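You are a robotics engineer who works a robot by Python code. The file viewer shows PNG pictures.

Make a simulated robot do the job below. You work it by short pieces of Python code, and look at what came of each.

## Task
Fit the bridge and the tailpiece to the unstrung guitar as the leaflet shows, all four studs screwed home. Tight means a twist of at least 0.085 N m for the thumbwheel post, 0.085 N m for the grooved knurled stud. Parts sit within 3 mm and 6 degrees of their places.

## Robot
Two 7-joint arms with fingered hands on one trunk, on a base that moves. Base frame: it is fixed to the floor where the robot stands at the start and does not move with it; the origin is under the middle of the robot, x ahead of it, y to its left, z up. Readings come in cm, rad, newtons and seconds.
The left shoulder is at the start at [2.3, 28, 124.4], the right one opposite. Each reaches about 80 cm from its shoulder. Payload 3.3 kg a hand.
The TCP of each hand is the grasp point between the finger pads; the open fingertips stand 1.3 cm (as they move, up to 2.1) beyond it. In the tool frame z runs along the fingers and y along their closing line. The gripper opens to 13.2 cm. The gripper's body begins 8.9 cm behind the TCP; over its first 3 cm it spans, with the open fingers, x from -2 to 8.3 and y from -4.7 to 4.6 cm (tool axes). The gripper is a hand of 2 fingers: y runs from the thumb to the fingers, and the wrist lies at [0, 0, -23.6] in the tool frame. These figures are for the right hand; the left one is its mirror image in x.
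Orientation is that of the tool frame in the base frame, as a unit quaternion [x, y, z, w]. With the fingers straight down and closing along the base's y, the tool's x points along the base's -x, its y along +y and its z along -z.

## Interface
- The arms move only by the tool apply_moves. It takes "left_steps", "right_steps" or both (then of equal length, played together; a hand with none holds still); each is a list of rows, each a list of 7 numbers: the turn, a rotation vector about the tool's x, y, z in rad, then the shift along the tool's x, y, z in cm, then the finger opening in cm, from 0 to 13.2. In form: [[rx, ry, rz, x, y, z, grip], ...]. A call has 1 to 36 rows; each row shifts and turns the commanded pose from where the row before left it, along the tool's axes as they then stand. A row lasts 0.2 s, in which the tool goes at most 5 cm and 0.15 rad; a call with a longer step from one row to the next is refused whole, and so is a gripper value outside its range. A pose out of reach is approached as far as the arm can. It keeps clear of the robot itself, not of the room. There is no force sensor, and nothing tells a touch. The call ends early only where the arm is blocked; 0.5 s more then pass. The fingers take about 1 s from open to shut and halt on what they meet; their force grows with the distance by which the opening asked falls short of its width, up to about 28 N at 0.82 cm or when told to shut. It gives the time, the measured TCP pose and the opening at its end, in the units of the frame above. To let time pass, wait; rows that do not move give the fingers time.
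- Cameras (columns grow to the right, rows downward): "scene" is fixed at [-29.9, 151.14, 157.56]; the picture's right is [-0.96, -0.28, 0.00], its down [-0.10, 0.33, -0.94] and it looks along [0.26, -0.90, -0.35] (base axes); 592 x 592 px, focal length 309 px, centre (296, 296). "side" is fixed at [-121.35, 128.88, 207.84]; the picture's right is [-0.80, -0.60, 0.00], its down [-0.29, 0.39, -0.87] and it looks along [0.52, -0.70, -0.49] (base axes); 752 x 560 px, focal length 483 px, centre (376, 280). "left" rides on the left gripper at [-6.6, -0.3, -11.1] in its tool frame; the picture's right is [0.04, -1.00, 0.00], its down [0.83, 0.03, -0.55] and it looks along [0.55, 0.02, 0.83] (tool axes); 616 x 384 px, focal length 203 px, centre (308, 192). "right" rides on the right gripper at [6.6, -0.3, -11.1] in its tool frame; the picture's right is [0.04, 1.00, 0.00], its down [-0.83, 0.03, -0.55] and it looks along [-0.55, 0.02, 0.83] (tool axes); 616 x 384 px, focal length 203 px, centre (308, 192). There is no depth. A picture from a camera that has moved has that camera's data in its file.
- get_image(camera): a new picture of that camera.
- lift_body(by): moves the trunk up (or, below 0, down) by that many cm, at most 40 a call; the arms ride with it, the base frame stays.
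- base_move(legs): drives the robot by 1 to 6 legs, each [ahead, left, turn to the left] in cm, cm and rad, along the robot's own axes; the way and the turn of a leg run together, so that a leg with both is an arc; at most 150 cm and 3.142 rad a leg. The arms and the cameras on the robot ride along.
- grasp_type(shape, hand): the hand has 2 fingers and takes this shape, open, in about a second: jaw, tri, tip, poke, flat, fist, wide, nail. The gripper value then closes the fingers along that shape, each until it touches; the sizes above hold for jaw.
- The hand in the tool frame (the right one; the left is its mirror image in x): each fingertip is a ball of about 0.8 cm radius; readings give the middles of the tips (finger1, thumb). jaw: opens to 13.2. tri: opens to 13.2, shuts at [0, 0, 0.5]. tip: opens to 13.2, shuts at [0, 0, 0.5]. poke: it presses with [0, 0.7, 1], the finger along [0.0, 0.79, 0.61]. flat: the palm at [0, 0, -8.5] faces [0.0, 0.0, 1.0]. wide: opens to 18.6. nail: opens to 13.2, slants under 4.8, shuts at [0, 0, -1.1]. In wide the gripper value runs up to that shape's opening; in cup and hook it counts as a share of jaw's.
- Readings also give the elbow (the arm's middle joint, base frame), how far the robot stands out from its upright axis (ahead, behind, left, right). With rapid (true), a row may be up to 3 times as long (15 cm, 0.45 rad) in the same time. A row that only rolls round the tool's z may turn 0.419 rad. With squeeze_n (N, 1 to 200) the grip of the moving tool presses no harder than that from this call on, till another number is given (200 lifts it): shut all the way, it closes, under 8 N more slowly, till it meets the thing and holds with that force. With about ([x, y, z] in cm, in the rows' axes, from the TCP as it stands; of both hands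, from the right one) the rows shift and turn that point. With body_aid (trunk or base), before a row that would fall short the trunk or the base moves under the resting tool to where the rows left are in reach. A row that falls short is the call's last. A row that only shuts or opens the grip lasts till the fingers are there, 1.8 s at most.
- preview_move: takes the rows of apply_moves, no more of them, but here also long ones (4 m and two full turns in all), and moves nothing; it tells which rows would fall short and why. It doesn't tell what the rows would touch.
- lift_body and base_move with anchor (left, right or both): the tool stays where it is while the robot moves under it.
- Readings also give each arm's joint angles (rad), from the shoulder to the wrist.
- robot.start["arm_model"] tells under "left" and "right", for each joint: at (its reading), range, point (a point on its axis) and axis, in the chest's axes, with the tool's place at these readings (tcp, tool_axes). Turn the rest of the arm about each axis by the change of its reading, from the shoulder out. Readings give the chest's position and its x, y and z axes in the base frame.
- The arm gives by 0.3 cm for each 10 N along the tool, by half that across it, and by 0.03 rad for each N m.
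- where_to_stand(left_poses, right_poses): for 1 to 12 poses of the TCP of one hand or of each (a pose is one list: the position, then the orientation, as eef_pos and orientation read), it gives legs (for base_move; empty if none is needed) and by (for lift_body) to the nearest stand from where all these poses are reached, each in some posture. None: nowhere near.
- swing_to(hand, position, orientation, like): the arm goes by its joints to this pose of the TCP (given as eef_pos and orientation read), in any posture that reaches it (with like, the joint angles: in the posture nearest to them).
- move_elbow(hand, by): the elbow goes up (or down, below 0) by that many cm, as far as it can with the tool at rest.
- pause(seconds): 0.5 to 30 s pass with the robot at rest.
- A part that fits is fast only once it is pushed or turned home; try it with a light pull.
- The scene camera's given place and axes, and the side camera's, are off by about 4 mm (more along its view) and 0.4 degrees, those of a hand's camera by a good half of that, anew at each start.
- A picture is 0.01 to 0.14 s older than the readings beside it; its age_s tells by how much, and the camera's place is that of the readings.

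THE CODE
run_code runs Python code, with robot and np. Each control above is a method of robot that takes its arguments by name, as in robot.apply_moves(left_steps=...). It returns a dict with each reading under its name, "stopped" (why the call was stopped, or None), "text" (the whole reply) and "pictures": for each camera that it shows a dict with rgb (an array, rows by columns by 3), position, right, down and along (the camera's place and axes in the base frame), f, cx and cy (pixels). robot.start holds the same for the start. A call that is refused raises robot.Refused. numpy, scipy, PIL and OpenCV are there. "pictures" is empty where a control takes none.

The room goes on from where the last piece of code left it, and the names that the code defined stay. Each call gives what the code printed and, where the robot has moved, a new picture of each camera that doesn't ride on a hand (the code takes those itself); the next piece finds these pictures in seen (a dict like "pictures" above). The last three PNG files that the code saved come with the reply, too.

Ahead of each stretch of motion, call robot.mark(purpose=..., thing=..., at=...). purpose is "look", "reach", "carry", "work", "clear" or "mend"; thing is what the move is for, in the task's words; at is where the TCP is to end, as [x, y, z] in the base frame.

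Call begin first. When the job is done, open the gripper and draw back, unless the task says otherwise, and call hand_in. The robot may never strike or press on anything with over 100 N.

Request:
begin()

```text
The code runs in /workdir/runs/start0.
time: 0.0
left_eef_pos: [35.87, 19.89, 114.66]
left_orientation: [0.0, 1.0, 0.0, -0.002]
left_opening: 13.19
left_shape: jaw
left_fingertips: [[0.05, 7.42, 0.45], [0.03, -7.55, 0.43]]
left_joint angles: [2.377, 0.4, -1.868, 1.789, -1.461, 0.709, -1.822]
left_elbow: [22.53, 36.81, 143.59]
right_eef_pos: [39.76, -9.8, 110.59]
right_orientation: [0.0, 1.0, 0.0, 0.0]
right_opening: 13.18
right_shape: jaw
right_fingertips: [[0.01, 7.39, 0.52], [-0.09, -7.33, 0.48]]
right_joint angles: [2.187, 0.059, -1.826, 1.419, -1.461, 0.621, 1.316]
right_elbow: [26.85, -27.23, 140.15]
trunk travel left (down, up): [-52.5, 23.6]
robot x, y, heading: [0.31, -0.08, -0.004]
stands out: [45.0, 28.0, 43.2, 34.0]
chest position: [0.77, 0.24, 124.27]
chest axes: [[0.9998, 0.0, -0.0184], [0.0, 1.0, -0.0006], [0.0184, 0.0006, 0.9998]]
at 0 s; pictures: scene, side
```

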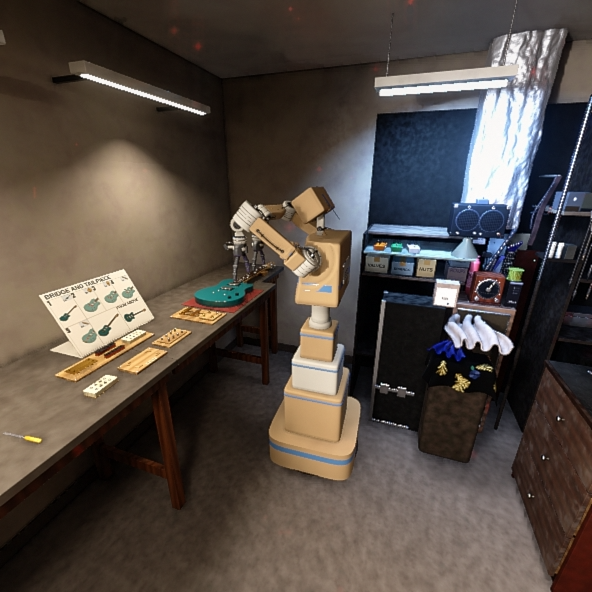

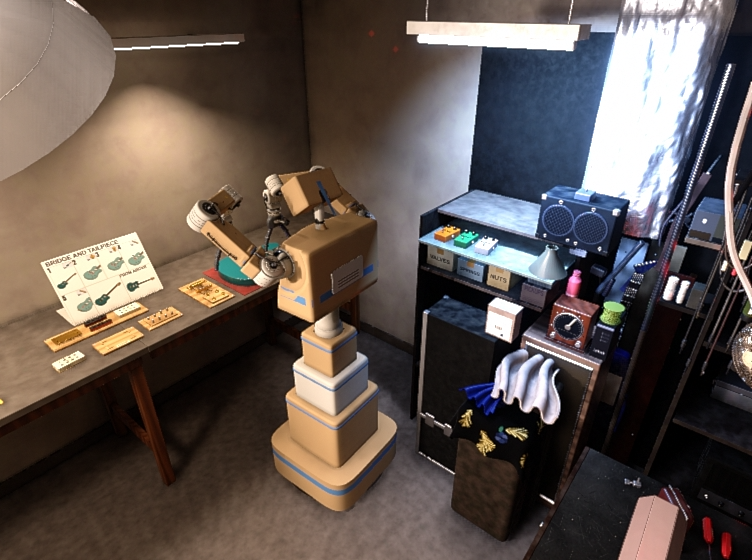

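```python
from PIL import Image
import cv2, json
print(robot.start.keys())
print(json.dumps(robot.start['arm_model'],default=str)[:3000])
def save(p,name,crop=None,s=1):
    im=p['rgb'] if isinstance(p,dict) else p
    if crop: im=im[crop[1]:crop[3],crop[0]:crop[2]]
    im=cv2.resize(np.ascontiguousarray(im),None,fx=s,fy=s,interpolation=cv2.INTER_CUBIC)
    Image.fromarray(im).save(name)
def gi(c):
    r=robot.get_image(camera=c)
    return r['pictures'][c]
L0=gi('left');R0=gi('right');S0=gi('scene');D0=gi('side')
print({k:v for k,v in L0.items() if k!='rgb'})
save(L0,'l.png',s=2);save(R0,'r.png',s=2);save(S0,'s.png',(20,240,290,420),5)
```

```text
dict_keys(['stopped', 'text', 'time', 'left_eef_pos', 'left_orientation', 'left_opening', 'left_shape', 'left_fingertips', 'left_joint angles', 'left_elbow', 'right_eef_pos', 'right_orientation', 'right_opening', 'right_shape', 'right_fingertips', 'right_joint angles', 'right_elbow', 'trunk travel left (down, up)', 'robot x, y, heading', 'stands out', 'chest position', 'chest axes', 'pictures', 'arm_model'])
{"left": {"at": [2.37731, 0.39985, -1.86663, 1.78879, -1.46049, 0.70913, -1.82282], "range": [[-1.15192, 2.96706], [-0.40143, 2.56563], [-2.56563, 2.56563], [0.03491, 2.51327], [-1.46608, 1.46608], [-2.00713, 2.00713], [-3.00197, 3.00197]], "point": [[1.53, 21.34, 0.1], [1.53, 27.95, 0.11], [7.07, 31.35, 5.94], [21.34, 36.78, 19.74], [29.71, 18.62, 20.09], [34.28, 19.77, 14.81], [34.4, 19.78, 9.31]], "axis": [[0.0, -1.0, -0.0006], [-0.7245, -0.0004, 0.6893], [-0.6349, -0.389, -0.6675], [0.6147, 0.269, -0.7414], [-0.7211, -0.1892, -0.6665], [-0.25, 0.9682, -0.0045], [-0.0209, -0.0008, 0.9998]], "slides": [false, false, false, false, false, false, false], "tcp": [34.78, 19.79, -8.82], "tool_axes": [[-0.9998, -0.0007, -0.0209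], [-0.0007, 1.0, 0.0008], [0.0209, 0.0008, -0.9998]]}, "right": {"at": [2.18672, 0.05986, -1.82596, 1.41895, -1.46154, 0.62151, 1.31545], "range": [[-1.15192, 2.96706], [-0.40143, 2.56563], [-2.56563, 2.56563], [0.03491, 2.51327], [-1.46608, 1.46608], [-2.00713, 2.00713], [-3.00197, 3.00197]], "point": [[1.53, -21.49, 0.08], [1.53, -28.09, 0.07], [8.63, -28.62, 5.14], [25.74, -27.11, 16.47], [34.16, -8.97, 16.55], [38.27, -10.0, 10.88], [38.38, -10.0, 5.39]], "axis": [[0.0, -1.0, -0.0006], [0.5808, 0.0005, -0.8141], [0.8126, -0.0602, 0.5797], [-0.5497, 0.2514, 0.7966], [0.7739, -0.2057, 0.5989], [0.2526, 0.9675, 0.0058], [0.0214, 0.0004, -0.9998]], "slides": [false, false, false, false, false, false, false], "tcp": [38.77, -9.99, -12.75], "tool_axes": [[-0.9998, 0.0, -0.0214], [0.0, 1.0, 0.0004], [0.0214, 0.0004, -0.9998]]}}
{'position': array([ 42.46,  19.66, 125.8 ]), 'right': array([-3.830e-02, -9.993e-01, -3.000e-04]), 'down': array([-0.8315,  0.0317,  0.5545]), 'along': array([-0.5542,  0.0214, -0.8321]), 'f': 202.9, 'cx': 308.0, 'cy': 192.0, 'age_s': 0.021}
at 0 s; pictures: l.png, r.png, s.png
```

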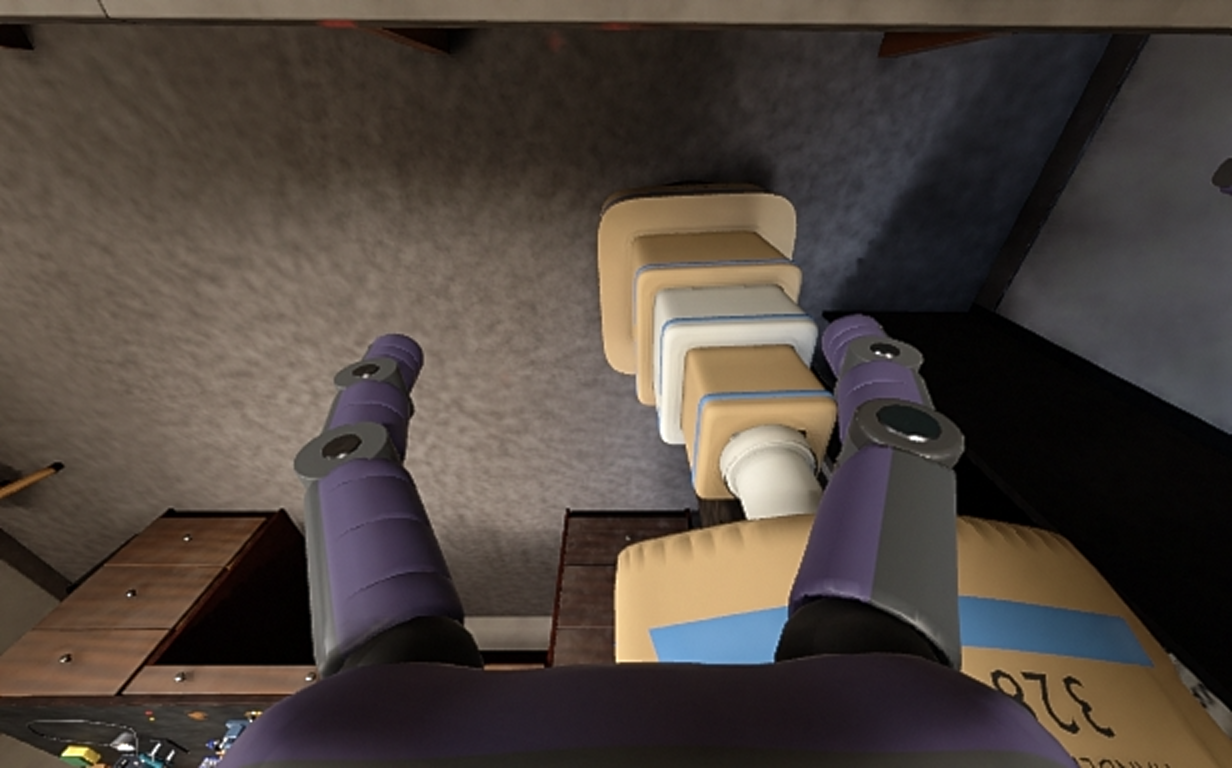

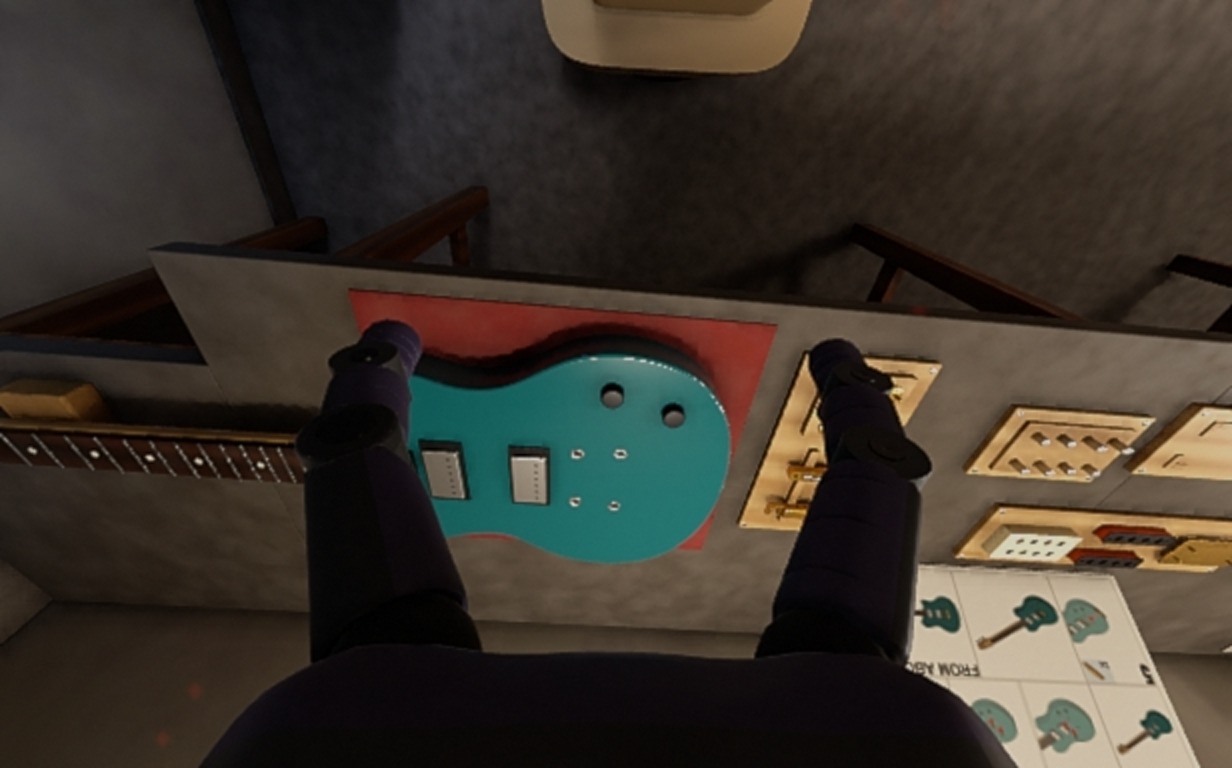

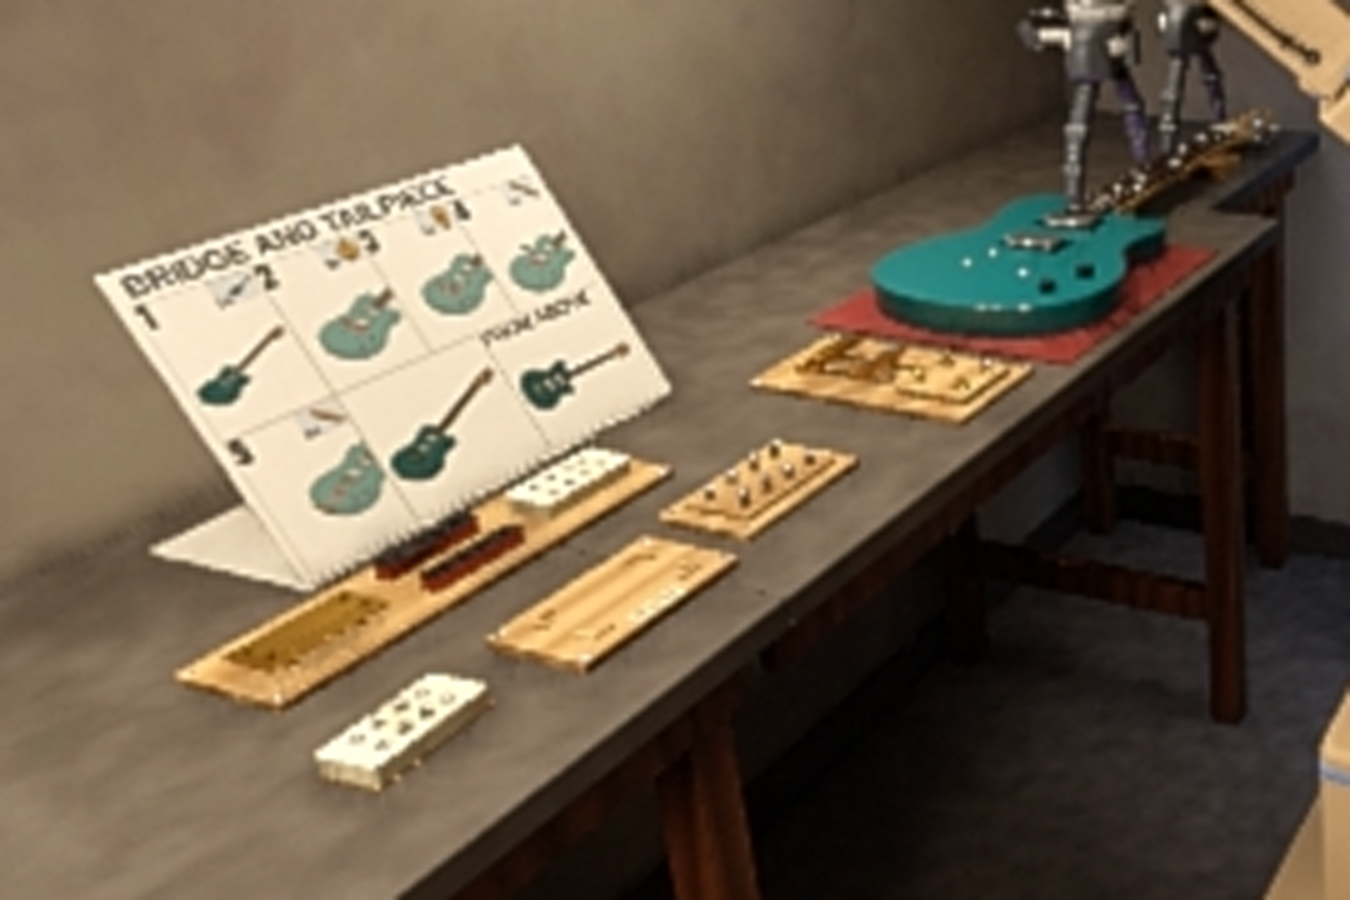

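```python
print({k:v for k,v in R0.items() if k!='rgb'})
print({k:v for k,v in S0.items() if k!='rgb'})
print({k:v for k,v in D0.items() if k!='rgb'})
save(np.rot90(R0['rgb'],2),'r.png',(0,0,420,260),4)
save(D0,'d.png',(30,220,290,390),6)
save(S0,'s.png',(30,260,170,365),10)
```

```text
{'position': array([ 33.02, -10.31, 121.79]), 'right': array([-3.950e-02,  9.993e-01, -7.000e-04]), 'down': array([0.8332, 0.0333, 0.552 ]), 'along': array([ 0.5515,  0.0213, -0.8338]), 'f': 202.9, 'cx': 308.0, 'cy': 192.0, 'age_s': 0.021}
{'position': array([-29.9 , 151.14, 157.56]), 'right': array([-0.9603, -0.2788,  0.    ]), 'down': array([-0.0968,  0.3332, -0.9379]), 'along': array([ 0.2615, -0.9007, -0.347 ]), 'f': 308.9, 'cx': 296.0, 'cy': 296.0, 'age_s': 0.016}
{'position': array([-121.35,  128.88,  207.84]), 'right': array([-0.8018, -0.5975,  0.    ]), 'down': array([-0.2918,  0.3916, -0.8726]), 'along': array([ 0.5214, -0.6997, -0.4884]), 'f': 482.7, 'cx': 376.0, 'cy': 280.0, 'age_s': 0.021}
at 0 s; pictures: r.png, d.png, s.png
```

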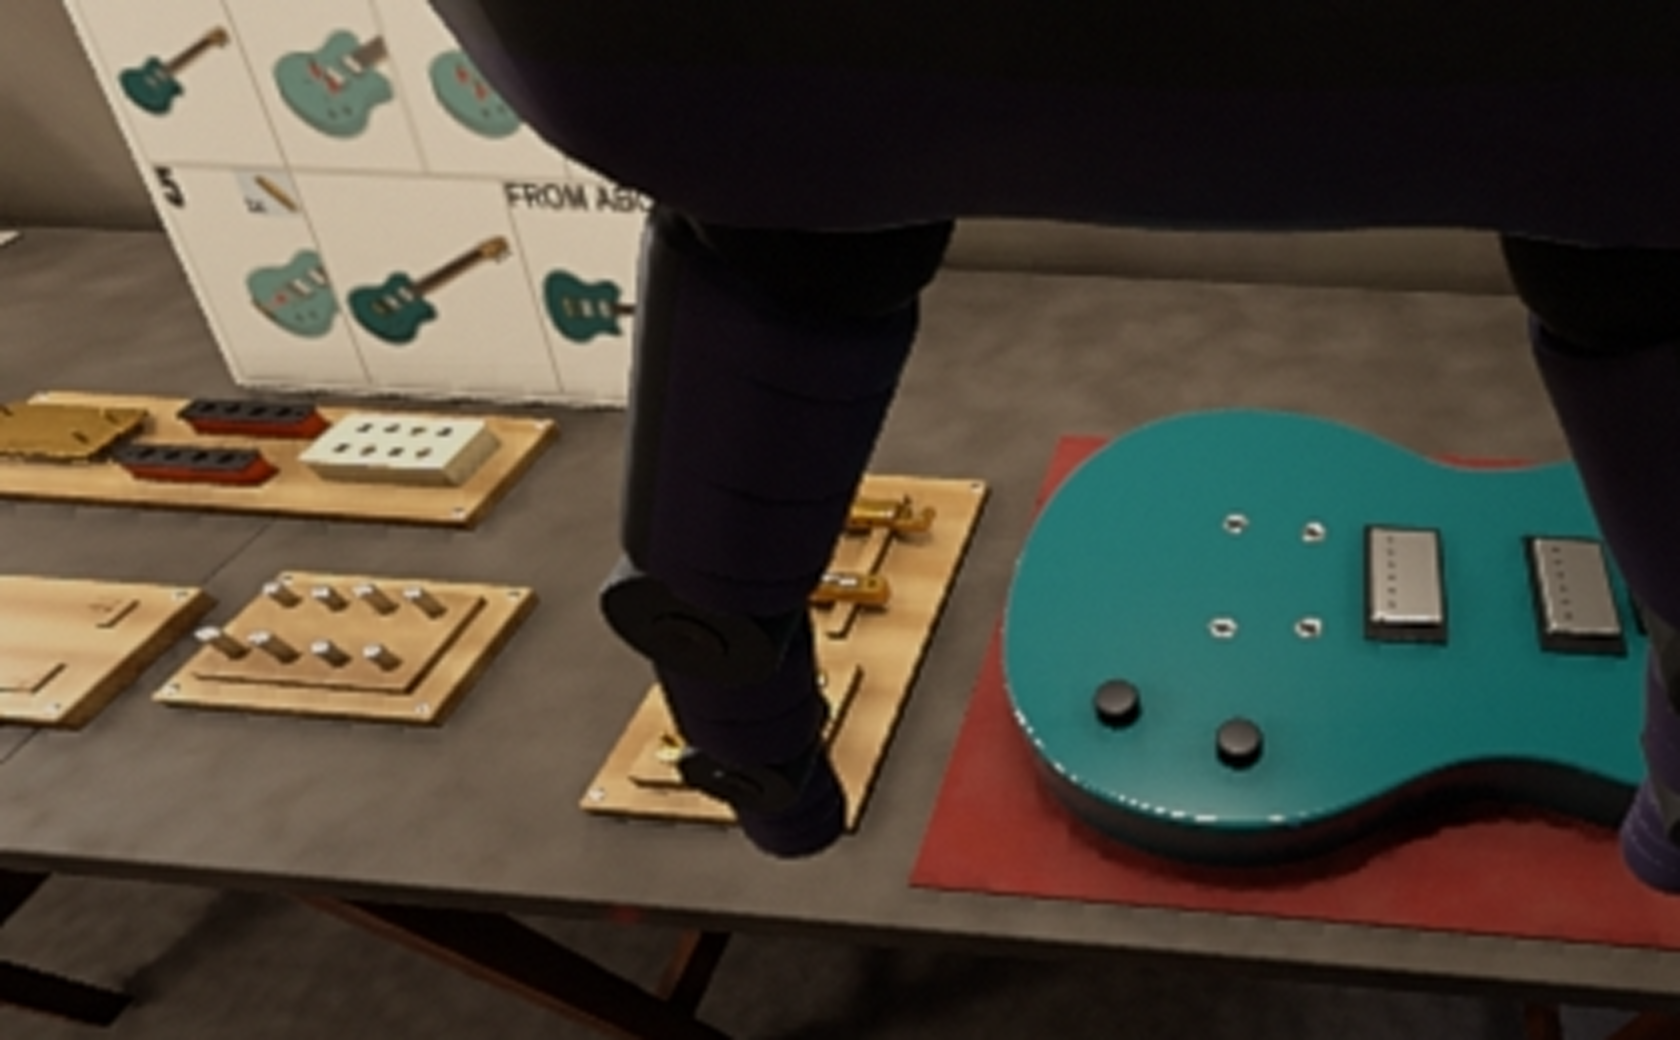

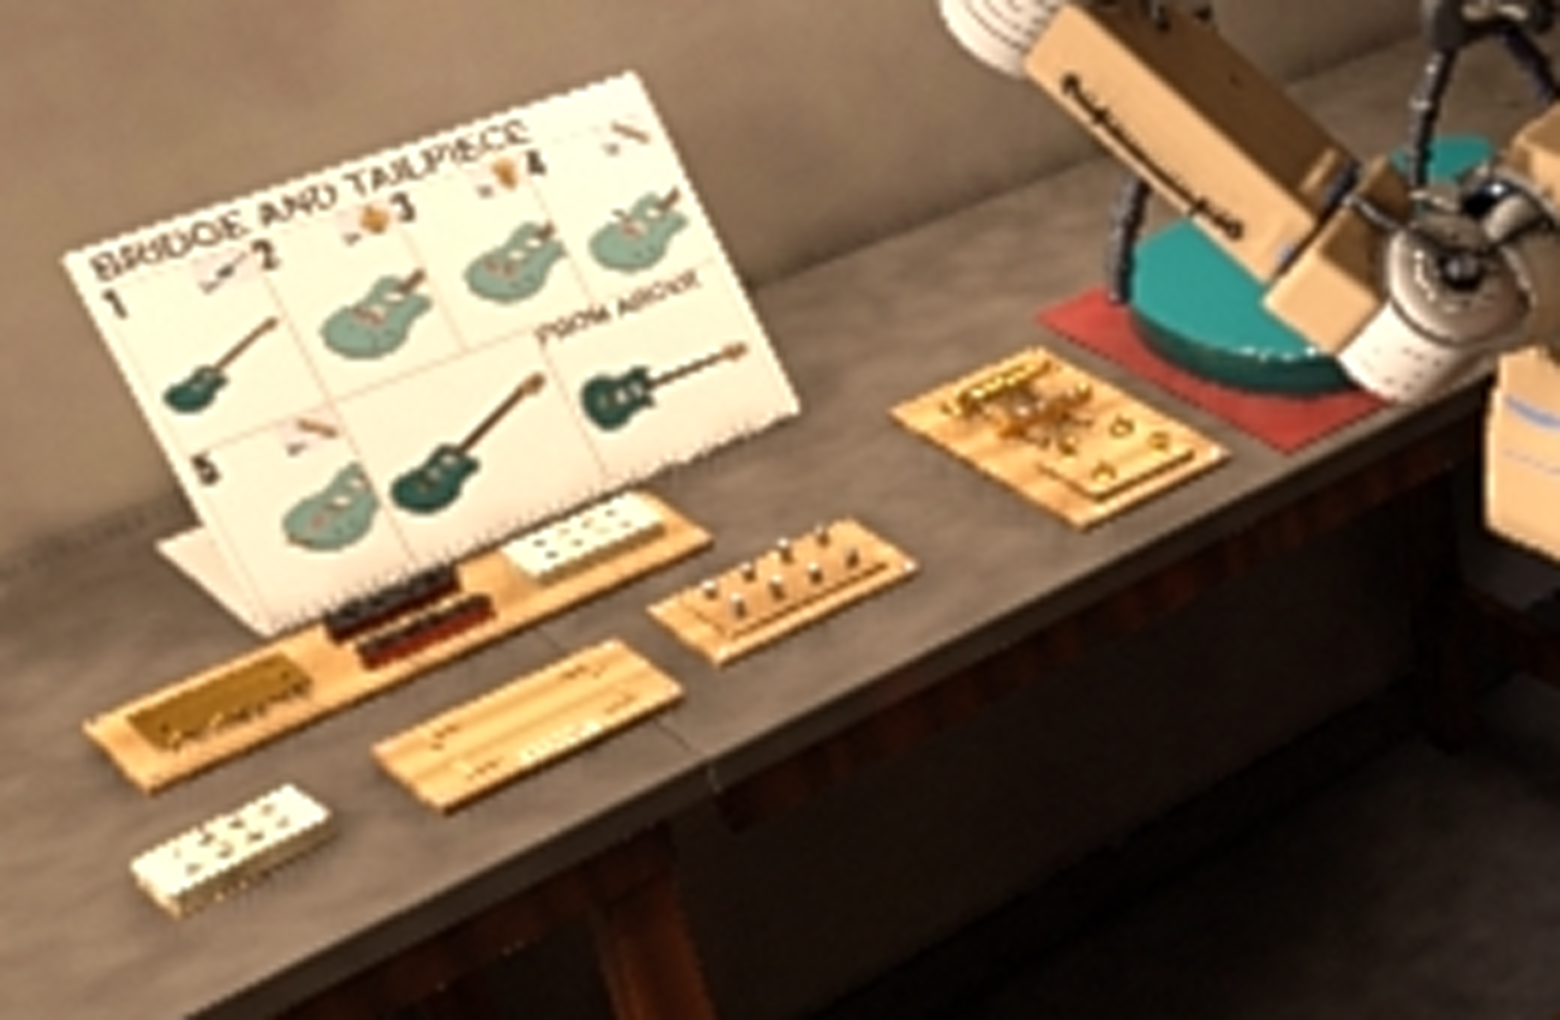

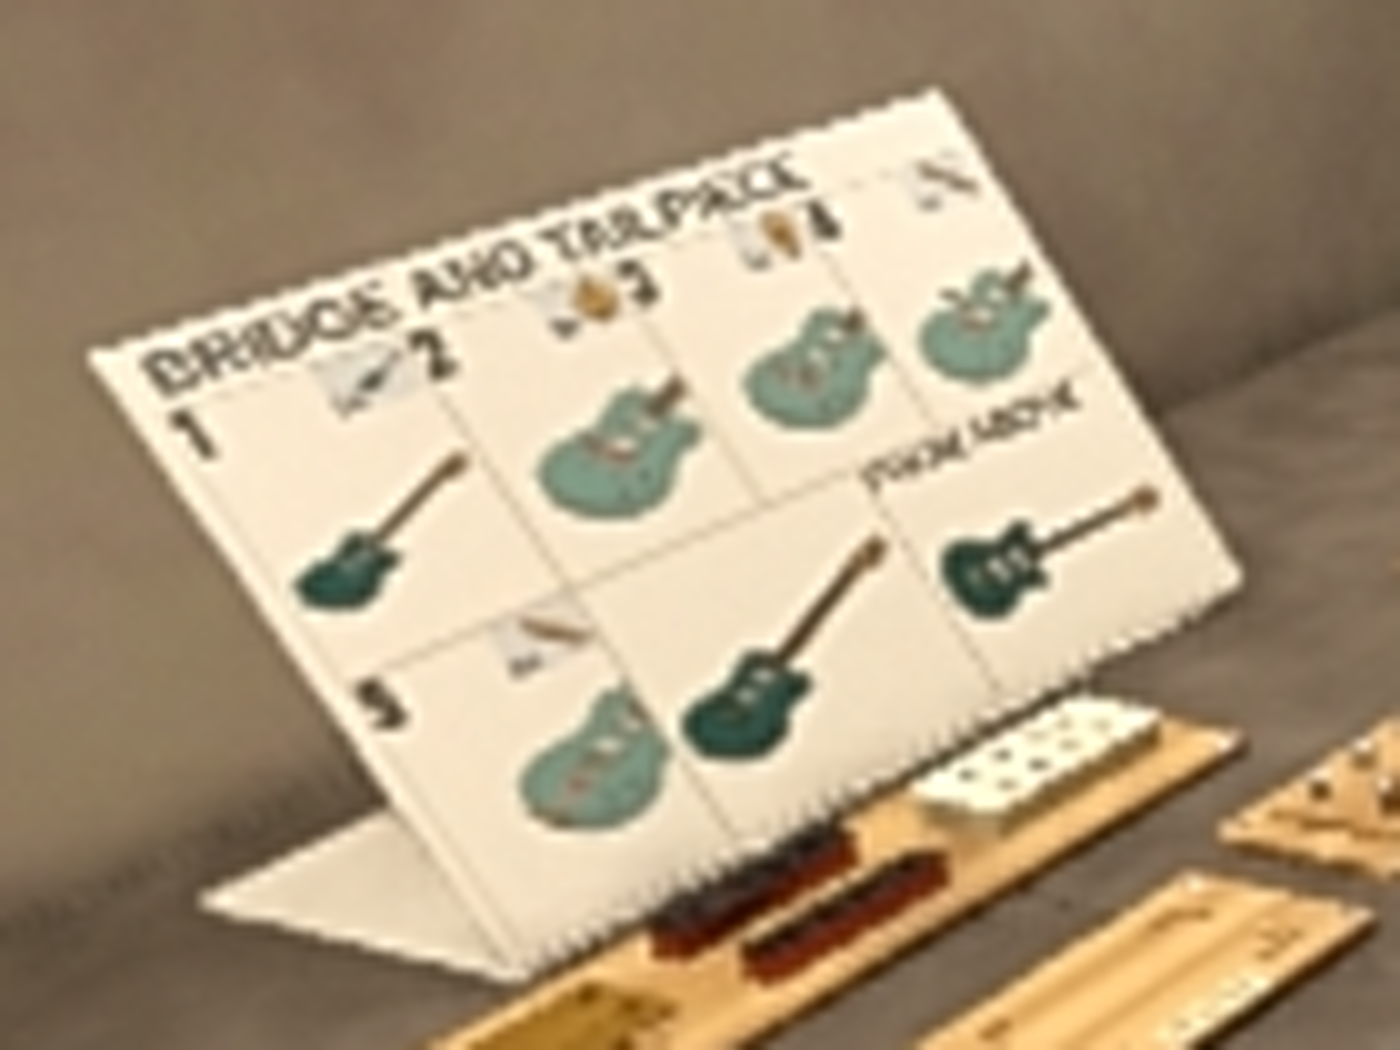

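```python
from scipy.spatial.transform import Rotation as Rot
np.set_printoptions(precision=3,suppress=True,linewidth=160)
def ray(p,u,v):
    d=np.array(p['along'])+np.array(p['right'])*(u-p['cx'])/p['f']+np.array(p['down'])*(v-p['cy'])/p['f']
    return np.array(p['position'],float),d/np.linalg.norm(d)
def tri(*obs):
    A=np.zeros((3,3));b=np.zeros(3);rs=[]
    for p,u,v in obs:
        o,d=ray(p,u,v);M=np.eye(3)-np.outer(d,d);A+=M;b+=M@o;rs.append((o,M))
    X=np.linalg.solve(A,b)
    return X,[round(float(np.linalg.norm(M@(X-o))),2) for o,M in rs]
def onz(p,u,v,z):
    o,d=ray(p,u,v);return o+d*(z-o[2])/d[2]
def proj(p,X):
    d=np.array(X,float)-p['position'];z=d@p['along']
    return np.array([p['cx']+p['f']*(d@p['right'])/z,p['cy']+p['f']*(d@p['down'])/z])
r=lambda x,y:(R0,616-x/4,384-y/4)
d=lambda x,y:(D0,30+x/6,220+y/6)
s=lambda x,y:(S0,20+x/5,240+y/5)
print('tray near left',tri(r(581,806),d(1083,524),s(964,418)))
print('tray far right',tri(r(990,481),d(1037,347)))
print('tray near right',tri(d(1229,453),s(1033,370),r(855,826)))
print('tray far left',tri(d(890,412),s(751,382)))
print('mat near left',tri(r(911,885),d(1288,450),s(1072,364)))
print('leaflet BL',tri(r(240,385),d(266,636),s(308,588)))
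print('leaflet TL',tri(d(63,257),s(94,277)))
print('leaflet TR',tri(d(633,71),s(518,144)))
print('leaflet BR',tri(d(801,411),s(673,388)))
print('knob',tri(r(1117,697),s(1047,283)))
print('knob',tri(r(1240,737),s(1086,268)))
print('bush',tri(r(1235,523),s(968,259)))
print('bush',tri(r(1223,627),s(1023,272)))
```

```text
tray near left (array([52.61 , 22.874, 87.664]), [0.54, 0.48, 0.41])
tray far right (array([79.27 ,  7.984, 87.168]), [0.63, 0.63])
tray near right (array([52.077,  9.12 , 87.538]), [0.6, 0.32, 0.55])
tray far left (array([78.174, 23.075, 88.955]), [0.18, 0.18])
mat near left (array([49.083,  5.664, 87.261]), [0.46, 0.6, 0.29])
leaflet BL (array([88.753, 67.521, 87.018]), [0.79, 0.31, 0.74])
leaflet TL (array([102.039,  67.791, 114.342]), [0.3, 0.3])
leaflet TR (array([ 99.868,  26.278, 114.693]), [0.29, 0.29])
leaflet BR (array([84.788, 27.061, 88.889]), [0.45, 0.45])
knob (array([56.311, -4.086, 92.867]), [0.41, 0.41])
knob (array([54.041, -9.795, 93.089]), [0.34, 0.34])
bush (array([69.551, -8.997, 92.527]), [0.83, 0.83])
bush (array([61.939, -8.669, 91.951]), [0.57, 0.57])
at 0 s; pictures: none, as the robot has not moved
```

```python
print('leg feet',onz(R0,240,95,0),onz(R0,428,114,0),onz(R0,160,110,0),onz(R0,587,131,0))
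print('leg scene',onz(S0,266,383,0),onz(S0,179,507,0),onz(S0,274,351,0))
print('base front',onz(R0,340,37,10),onz(R0,340,37,20),onz(R0,340,37,25))
print('table edge',onz(R0,80,125,87),onz(R0,600,170,87),onz(R0,350,150,87))
for nm,(x,y) in dict(a=(1235,523),b=(1313,531),c=(1223,627),d=(1308,628)).items():
    print(nm,onz(*r(x,y),92.2))
AM=robot.start['arm_model']
def fk(hand,q):
    m=AM[hand];R=np.eye(3);t=np.zeros(3);pts=[]
    for i in range(7):
        a=np.array(m['axis'][i]);a=a/np.linalg.norm(a);p=np.array(m['point'][i])
        pts.append(R@p+t)
        Ri=Rot.from_rotvec(a*(q[i]-m['at'][i])).as_matrix()
        t=R@(p-Ri@p)+t;R=R@Ri
    return R@np.array(m['tcp'])+t,R@np.array(m['tool_axes']).T,pts
def down(yaw):  # yaw=0: start orientation
    return Rot.from_euler('z',yaw)*Rot.from_quat([0,1,0,0])
def pose(p,R): return list(map(float,p))+list(map(float,R.as_quat()))
P=[pose([56,15,90],down(np.pi)),pose([75,15,90],down(np.pi)),pose([70,-13,94],down(np.pi)),pose([62,-9,94],down(np.pi)),pose([70,-13,104],down(np.pi))]
print(robot.where_to_stand(left_poses=P))
print(robot.where_to_stand(right_poses=P))
```

```text
leg feet [ 51.487 -46.879   0.   ] [57.209 59.465  0.   ] [ 61.103 -93.443   0.   ] [ 63.043 158.296   0.   ]
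leg scene [ 54.532 -49.893   0.   ] [59.294 60.606  0.   ] [  65.942 -100.688    0.   ]
base front [24.897  3.353 10.   ] [25.624  2.131 20.   ] [25.987  1.52  25.   ]
table edge [ 44.011 -48.435  87.   ] [48.742 46.301 87.   ] [46.627 -2.192 87.   ]
a [68.642 -9.083 92.2  ]
b [ 68.163 -13.333  92.2  ]
c [60.922 -8.78  92.2  ]
d [ 61.024 -12.976  92.2  ]
{'stopped': None, 'text': 'legs: [[30.0, -22.5, 0.0]]\nby: 0.0', 'legs': [[30.0, -22.5, 0.0]], 'by': 0.0, 'pictures': {}}
{'stopped': None, 'text': 'legs: [[30.0, 30.0, 0.0]]\nby: 0.0', 'legs': [[30.0, 30.0, 0.0]], 'by': 0.0, 'pictures': {}}
at 0 s; pictures: scene, side
```

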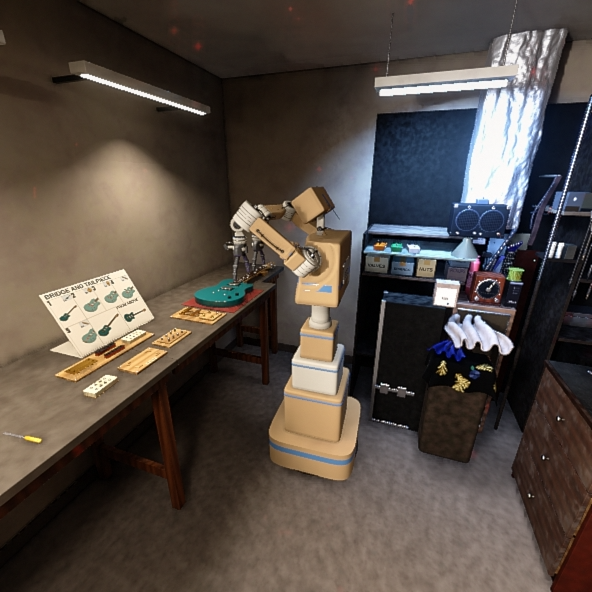

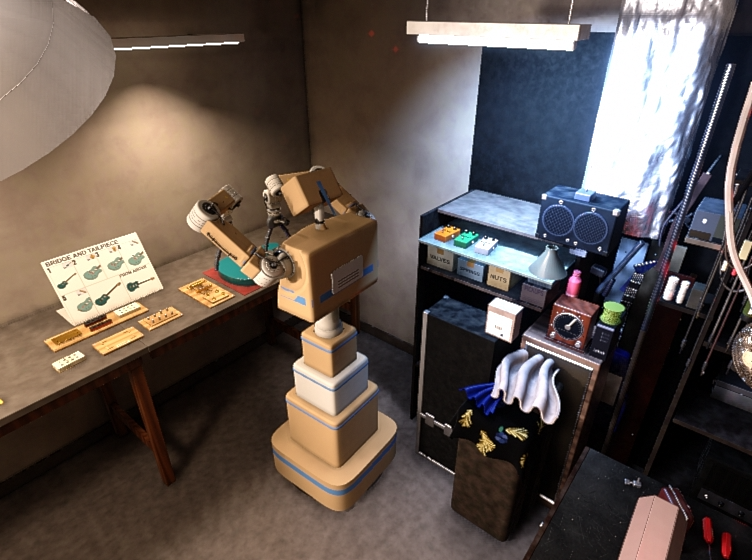

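```python
from scipy.optimize import least_squares
def ik(hand,p,R,chest,q0=None,CA=np.eye(3),margin=0.0):
    m=AM[hand];rg=np.array(m['range']);mid=rg.mean(1);half=(rg[:,1]-rg[:,0])/2
    pl=CA.T@(np.array(p,float)-chest);Rl=CA.T@R.as_matrix()
    q0=np.array(m['at']) if q0 is None else np.array(q0)
    def f(q):
        t,Rr,_=fk(hand,q)
        e=((q-mid)/half)**4*0.05; e[6]*=0.1
        return np.r_[(t-pl),30*Rot.from_matrix(Rr@Rl.T).as_rotvec(),e]
    s_=least_squares(f,np.clip(q0,rg[:,0]+1e-3,rg[:,1]-1e-3),bounds=(rg[:,0],rg[:,1]))
    return s_.x,np.linalg.norm(s_.fun[:6])
for hand,by in (('left',-15),('left',0),('right',15),('right',25)):
  for h in (0,10,20):
    ch=np.array([28.5,by,124.27+h]);print(hand,by,h)
    for p in ([56,15,90],[75,15,90],[68.5,-13,95],[61,-9,95],[68.5,-13,103]):
        q,e=ik(hand,p,down(0 if hand=='left' else np.pi*0.0),ch)
        print('   ',p,q,round(e,2))
```

```text
left -15 0
    [56, 15, 90] [ 1.825  0.827 -2.124  2.278 -1.182 -0.095 -1.758] 0.0
    [75, 15, 90] [ 1.722  0.44  -2.117  1.219 -1.161  0.293 -2.34 ] 0.0
    [68.5, -13, 95] [ 1.862 -0.236 -2.072  1.19  -1.133  0.473 -1.684] 0.0
    [61, -9, 95] [ 1.936 -0.028 -1.999  1.765 -1.072  0.281 -1.358] 0.0
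    [68.5, -13, 103] [ 2.093 -0.24  -2.102  1.224 -1.105  0.698 -1.65 ] 0.0
left -15 10
    [56, 15, 90] [ 1.385  0.817 -1.984  2.03  -1.122 -0.346 -1.983] 0.0
    [75, 15, 90] [ 1.406  0.374 -1.961  0.925 -1.118  0.14  -2.529] 0.0
    [68.5, -13, 95] [ 1.541 -0.271 -2.04   0.959 -1.169  0.238 -1.857] 0.0
    [61, -9, 95] [ 1.61  -0.05  -2.025  1.598 -1.113  0.031 -1.496] 0.0
    [68.5, -13, 103] [ 1.801 -0.239 -2.068  1.162 -1.14   0.422 -1.705] 0.0
left -15 20
    [56, 15, 90] [ 0.937  0.762 -1.708  1.666 -1.007 -0.492 -2.35 ] 0.0
    [75, 15, 90] [ 1.153  0.082 -2.433  0.367 -0.734  0.553 -2.412] 0.0
    [68.5, -13, 95] [ 1.286 -0.401 -2.33   0.615 -0.946  0.332 -1.913] 0.39
    [61, -9, 95] [ 1.246 -0.061 -1.946  1.261 -1.138 -0.2   -1.803] 0.0
    [68.5, -13, 103] [ 1.471 -0.287 -2.028  0.877 -1.174  0.196 -1.916] 0.0
left 0 0
    [56, 15, 90] [ 1.809  0.243 -2.059  2.149 -1.086 -0.026 -1.3  ] 0.0
    [75, 15, 90] [ 1.701  0.046 -2.118  1.072 -1.146  0.37  -2.073] 0.0
    [68.5, -13, 95] [ 1.713 -0.401 -1.799  0.956 -1.25   0.245 -1.736] 6.79
    [61, -9, 95] [ 1.689 -0.401 -1.687  1.143 -1.41   0.161 -1.585] 2.42
    [68.5, -13, 103] [ 2.02  -0.401 -1.945  1.059 -1.095  0.586 -1.56 ] 6.75
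left 0 10
    [56, 15, 90] [ 1.453  0.245 -2.065  1.908 -1.106 -0.272 -1.515] 0.0
    [75, 15, 90] [ 1.388 -0.046 -2.024  0.689 -1.141  0.216 -2.319] 0.0
    [68.5, -13, 95] [ 1.324 -0.401 -1.568  0.754 -1.296 -0.227 -2.038] 7.32
    [61, -9, 95] [ 1.302 -0.401 -1.581  0.946 -1.432 -0.254 -1.819] 2.8
    [68.5, -13, 103] [ 1.639 -0.401 -1.768  0.925 -1.267  0.163 -1.78 ] 6.86
left 0 20
    [56, 15, 90] [ 1.055  0.27  -1.891  1.53  -1.082 -0.473 -1.919] 0.0
    [75, 15, 90] [ 1.132 -0.23  -2.566  0.307 -0.734  0.571 -2.108] 1.17
    [68.5, -13, 95] [ 0.782 -0.401 -0.842  0.612 -0.841 -1.095 -3.002] 7.57
    [61, -9, 95] [ 0.612 -0.401 -0.771  0.781 -0.875 -1.336 -3.002] 2.67
    [68.5, -13, 103] [ 1.113 -0.401 -1.171  0.638 -1.313 -0.674 -2.346] 7.47
right 15 0
    [56, 15, 90] [ 1.76  -0.243 -1.95   1.678 -1.129  0.142  1.916] 0.0
    [75, 15, 90] [ 1.725 -0.401 -2.428  0.793 -0.862  0.698  1.414] 1.94
    [68.5, -13, 95] [ 1.941  0.56  -2.145  1.721 -1.161  0.258  1.123] 0.0
    [61, -9, 95] [ 1.98   0.559 -2.105  2.106 -1.136  0.15   1.486] 0.0
    [68.5, -13, 103] [ 2.187  0.525 -2.213  1.737 -1.188  0.471  1.13 ] 0.0
right 15 10
    [56, 15, 90] [ 1.388 -0.249 -1.978  1.421 -1.188 -0.118  1.683] 0.0
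    [75, 15, 90] [ 1.462 -0.401 -2.501  0.657 -0.769  0.559  1.377] 3.3
    [68.5, -13, 95] [ 1.608  0.557 -2.038  1.566 -1.126  0.036  1.01 ] 0.0
    [61, -9, 95] [ 1.626  0.551 -2.062  1.943 -1.122 -0.116  1.354] 0.0
    [68.5, -13, 103] [ 1.876  0.563 -2.127  1.702 -1.155  0.209  1.11 ] 0.0
right 15 20
    [56, 15, 90] [ 0.875 -0.223 -1.593  0.919 -1.225 -0.607  1.041] 0.0
    [75, 15, 90] [ 1.186 -0.401 -2.566  0.453 -0.669  0.449  1.305] 5.87
    [68.5, -13, 95] [ 1.259  0.494 -1.863  1.251 -1.072 -0.124  0.766] 0.0
    [61, -9, 95] [ 1.248  0.53  -1.916  1.643 -1.08  -0.309  1.084] 0.0
    [68.5, -13, 103] [ 1.539  0.55  -2.01   1.517 -1.117 -0.001  0.972] 0.0
right 25 0
    [56, 15, 90] [ 1.806  0.067 -2.028  2.028 -1.075  0.029  1.912] 0.0
    [75, 15, 90] [ 1.679 -0.134 -2.15   0.894 -1.154  0.449  1.091] 0.0
    [68.5, -13, 95] [ 1.964  0.787 -2.195  1.635 -1.219  0.254  0.806] 0.0
    [61, -9, 95] [ 2.03   0.876 -2.18   2.085 -1.22   0.136  1.143] 0.0
    [68.5, -13, 103] [ 2.23   0.727 -2.317  1.646 -1.268  0.456  0.805] 0.0
right 25 10
    [56, 15, 90] [ 1.453  0.067 -2.055  1.79  -1.112 -0.214  1.701] 0.0
    [75, 15, 90] [ 1.396 -0.27  -2.335  0.524 -1.011  0.499  1.007] 0.0
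    [68.5, -13, 95] [ 1.594  0.788 -2.018  1.486 -1.146  0.054  0.706] 0.0
    [61, -9, 95] [ 1.611  0.877 -2.037  1.926 -1.154 -0.12   1.017] 0.0
    [68.5, -13, 103] [ 1.892  0.794 -2.162  1.617 -1.206  0.209  0.795] 0.0
right 25 20
    [56, 15, 90] [ 1.056  0.096 -1.901  1.401 -1.109 -0.439  1.288] 0.0
    [75, 15, 90] [ 1.132 -0.314 -2.566  0.31  -0.745  0.538  1.105] 2.39
    [68.5, -13, 95] [ 1.224  0.696 -1.801  1.171 -1.056 -0.073  0.486] 0.0
    [61, -9, 95] [ 1.186  0.82  -1.816  1.634 -1.057 -0.289  0.771] 0.0
    [68.5, -13, 103] [ 1.519  0.778 -1.979  1.437 -1.129  0.022  0.672] 0.0
at 0 s; pictures: none, as the robot has not moved
```

```python
def frame(z,x):
    z=np.array(z,float);z/=np.linalg.norm(z);x=np.array(x,float);x=x-z*(x@z);x/=np.linalg.norm(x)
    return Rot.from_matrix(np.c_[x,np.cross(z,x),z])
for bx,by,th,h in ((24,-10,-0.3,5),(25,-12,-0.25,5),(26,-10,-0.3,0),(26,-10,-0.3,8)):
    CA=Rot.from_euler('z',th).as_matrix();ch=np.array([bx+0.5,by,124.27+h]);print(bx,by,th,h)
    for p in ([56,15,90],[75,15,90],[68.5,-13,95],[61,-13,95],[61,-9,95],[68.5,-13,103]):
        q,e=ik('left',p,down(0),ch,CA=CA)
        print('   ',p,q,round(e,2))
    q,e=ik('left',[86,42,104],frame([1,0.1,-0.05],[0,0,-1]),ch,CA=CA);print('   leaflet',q,round(e,2))
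    q,e=ik('right',[60,-24,100],frame([0.6,0.75,-0.3],[0,0,1]),ch,CA=CA);print('   obs',q,round(e,2))
print(onz(R0,272,10,22),onz(R0,405,10,22))
save(R0,'r.png',(60,0,460,170),4)
```

```text
24 -10 -0.3 5
    [56, 15, 90] [ 1.575  1.013 -2.078  2.339 -1.192 -0.337 -1.582] 0.0
    [75, 15, 90] [ 1.587  0.778 -2.016  1.417 -1.145  0.079 -2.189] 0.0
    [68.5, -13, 95] [ 1.723 -0.015 -2.083  1.227 -1.129  0.316 -1.569] 0.0
    [61, -13, 95] [ 1.768  0.008 -2.04   1.602 -1.097  0.187 -1.251] 0.0
    [61, -9, 95] [ 1.785  0.137 -2.052  1.765 -1.089  0.128 -1.235] 0.0
    [68.5, -13, 103] [ 1.953 -0.011 -2.12   1.322 -1.121  0.507 -1.501] 0.0
   leaflet [ 1.217  1.354 -2.499  1.396  1.155 -0.543 -3.002] 0.0
   obs [ 0.407  0.65  -0.791  1.929 -0.562 -0.093  2.32 ] 0.0
25 -12 -0.25 5
    [56, 15, 90] [ 1.573  1.035 -2.071  2.328 -1.194 -0.33  -1.663] 0.0
    [75, 15, 90] [ 1.586  0.758 -2.018  1.397 -1.144  0.087 -2.237] 0.0
    [68.5, -13, 95] [ 1.731 -0.01  -2.075  1.285 -1.124  0.295 -1.571] 0.0
    [61, -13, 95] [ 1.774  0.011 -2.036  1.656 -1.093  0.168 -1.255] 0.0
    [61, -9, 95] [ 1.789  0.139 -2.05   1.808 -1.086  0.112 -1.249] 0.0
    [68.5, -13, 103] [ 1.963 -0.005 -2.105  1.378 -1.114  0.488 -1.503] 0.0
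   leaflet [ 1.061  1.356 -2.249  1.346  1.069 -0.443 -3.002] 0.0
   obs [ 0.259  0.616 -0.666  2.023 -0.593 -0.193  2.276] 0.0
26 -10 -0.3 0
    [56, 15, 90] [ 2.083  0.847 -2.566  2.513 -0.937 -0.23  -1.425] 0.42
    [75, 15, 90] [ 1.788  0.835 -2.11   1.634 -1.188  0.125 -2.059] 0.0
    [68.5, -13, 95] [ 1.886  0.008 -2.085  1.412 -1.111  0.393 -1.429] 0.0
    [61, -13, 95] [ 1.933  0.009 -2.017  1.743 -1.075  0.287 -1.118] 0.0
    [61, -9, 95] [ 1.95   0.136 -2.03   1.904 -1.07   0.232 -1.103] 0.0
    [68.5, -13, 103] [ 2.108 -0.001 -2.11   1.435 -1.107  0.606 -1.411] 0.0
   leaflet [-1.086  1.848 -0.327  1.619  1.302 -0.644 -3.002] 0.0
   obs [ 0.407  0.694 -0.682  2.134 -0.668 -0.191  2.486] 0.0
26 -10 -0.3 8
    [56, 15, 90] [ 1.397  1.005 -2.028  2.322 -1.168 -0.467 -1.601] 0.0
    [75, 15, 90] [ 1.478  0.809 -1.953  1.468 -1.12  -0.016 -2.175] 0.0
    [68.5, -13, 95] [ 1.645 -0.005 -2.054  1.28  -1.124  0.21  -1.528] 0.0
    [61, -13, 95] [ 1.678 -0.007 -2.033  1.623 -1.102  0.087 -1.216] 0.0
    [61, -9, 95] [ 1.693  0.119 -2.05   1.786 -1.092  0.027 -1.198] 0.0
    [68.5, -13, 103] [ 1.886  0.008 -2.085  1.412 -1.111  0.393 -1.429] 0.0
   leaflet [ 0.961  1.296 -2.369  1.322  1.27  -0.573 -3.002] 0.0
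   obs [ 0.292  0.649 -0.766  1.908 -0.533 -0.06   2.21 ] 0.0
[ 18.837 -24.268  22.   ] [16.898 24.911 22.   ]
at 0 s; pictures: r.png
```

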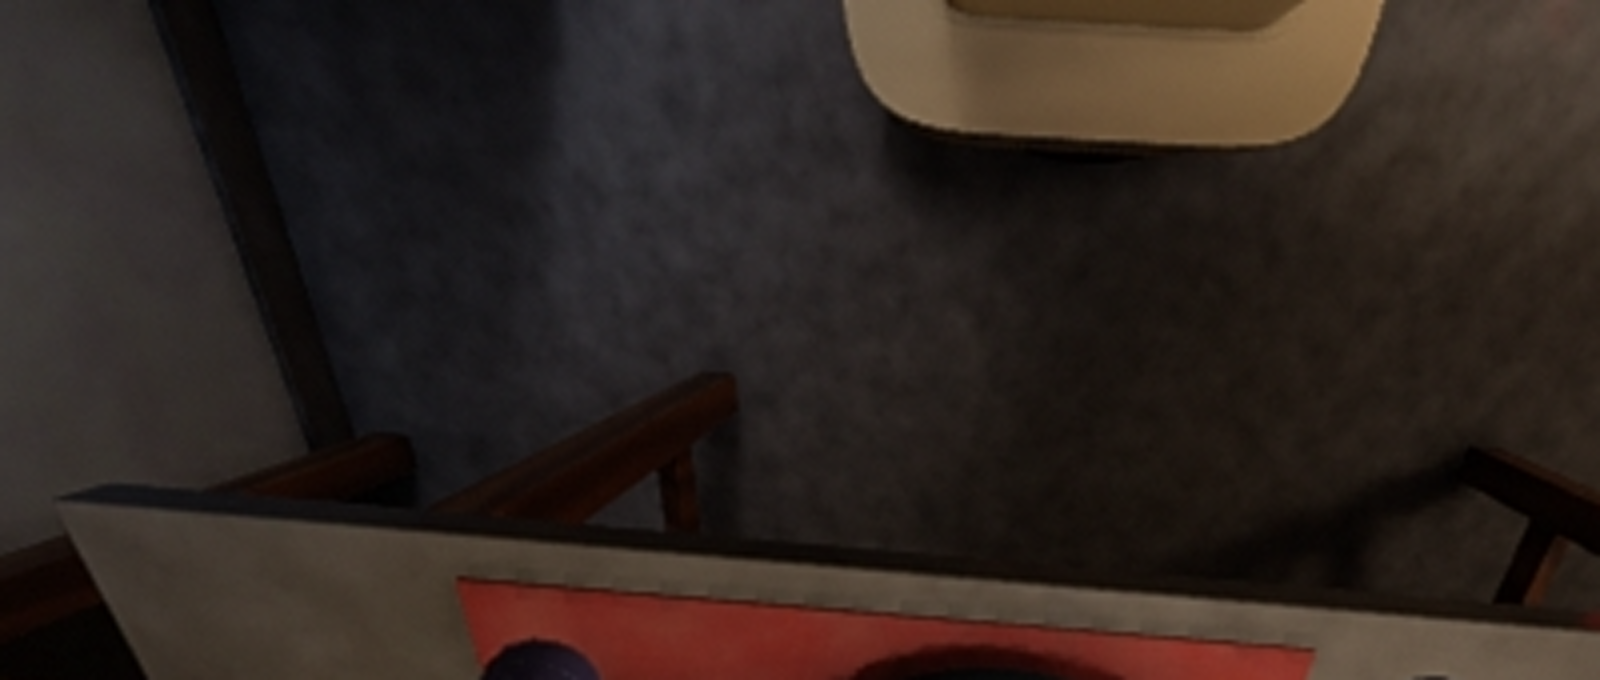

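```python
ST=dict(robot.start)
def upd(res):
    ST.update({k:v for k,v in res.items() if k not in('pictures','text')})
    if res.get('stopped'): print('STOPPED:',res['stopped'])
    return res
robot.mark(purpose='reach',thing='thumbwheel post',at=[64,-2,119.7])
res=upd(robot.lift_body(by=5))
res=upd(robot.base_move(legs=[[25,-7.5,-0.3]]))
print(res['text'])
L1=gi('left');R1=gi('right')
save(L1,'l.png',s=2);save(np.rot90(R1['rgb'],2),'r.png',s=2)
```

```text
time: 3.6
left_eef_pos: [63.76, -2.82, 119.62]
left_orientation: [0.149, 0.989, 0.001, -0.001]
left_opening: 13.19
left_shape: jaw
left_fingertips: [[0.05, 7.42, 0.45], [0.03, -7.55, 0.43]]
left_joint angles: [2.374, 0.4, -1.869, 1.792, -1.457, 0.712, -1.819]
left_elbow: [55.68, 17.69, 148.76]
right_eef_pos: [58.67, -32.44, 115.69]
right_orientation: [0.15, 0.989, 0.0, -0.001]
right_opening: 13.18
right_shape: jaw
right_fingertips: [[0.01, 7.39, 0.52], [-0.09, -7.33, 0.48]]
right_joint angles: [2.18, 0.061, -1.822, 1.421, -1.464, 0.621, 1.316]
right_elbow: [41.18, -44.82, 145.4]
trunk travel left (down, up): [-57.5, 18.6]
robot x, y, heading: [23.93, -10.69, -0.299]
stands out: [45.0, 29.4, 43.1, 34.1]
chest position: [24.59, -11.27, 129.31]
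chest axes: [[0.9551, -0.2961, -0.013], [0.2962, 0.9551, 0.0003], [0.0123, -0.0041, 0.9999]]
at 4 s; pictures: scene, side, l.png, r.png
```

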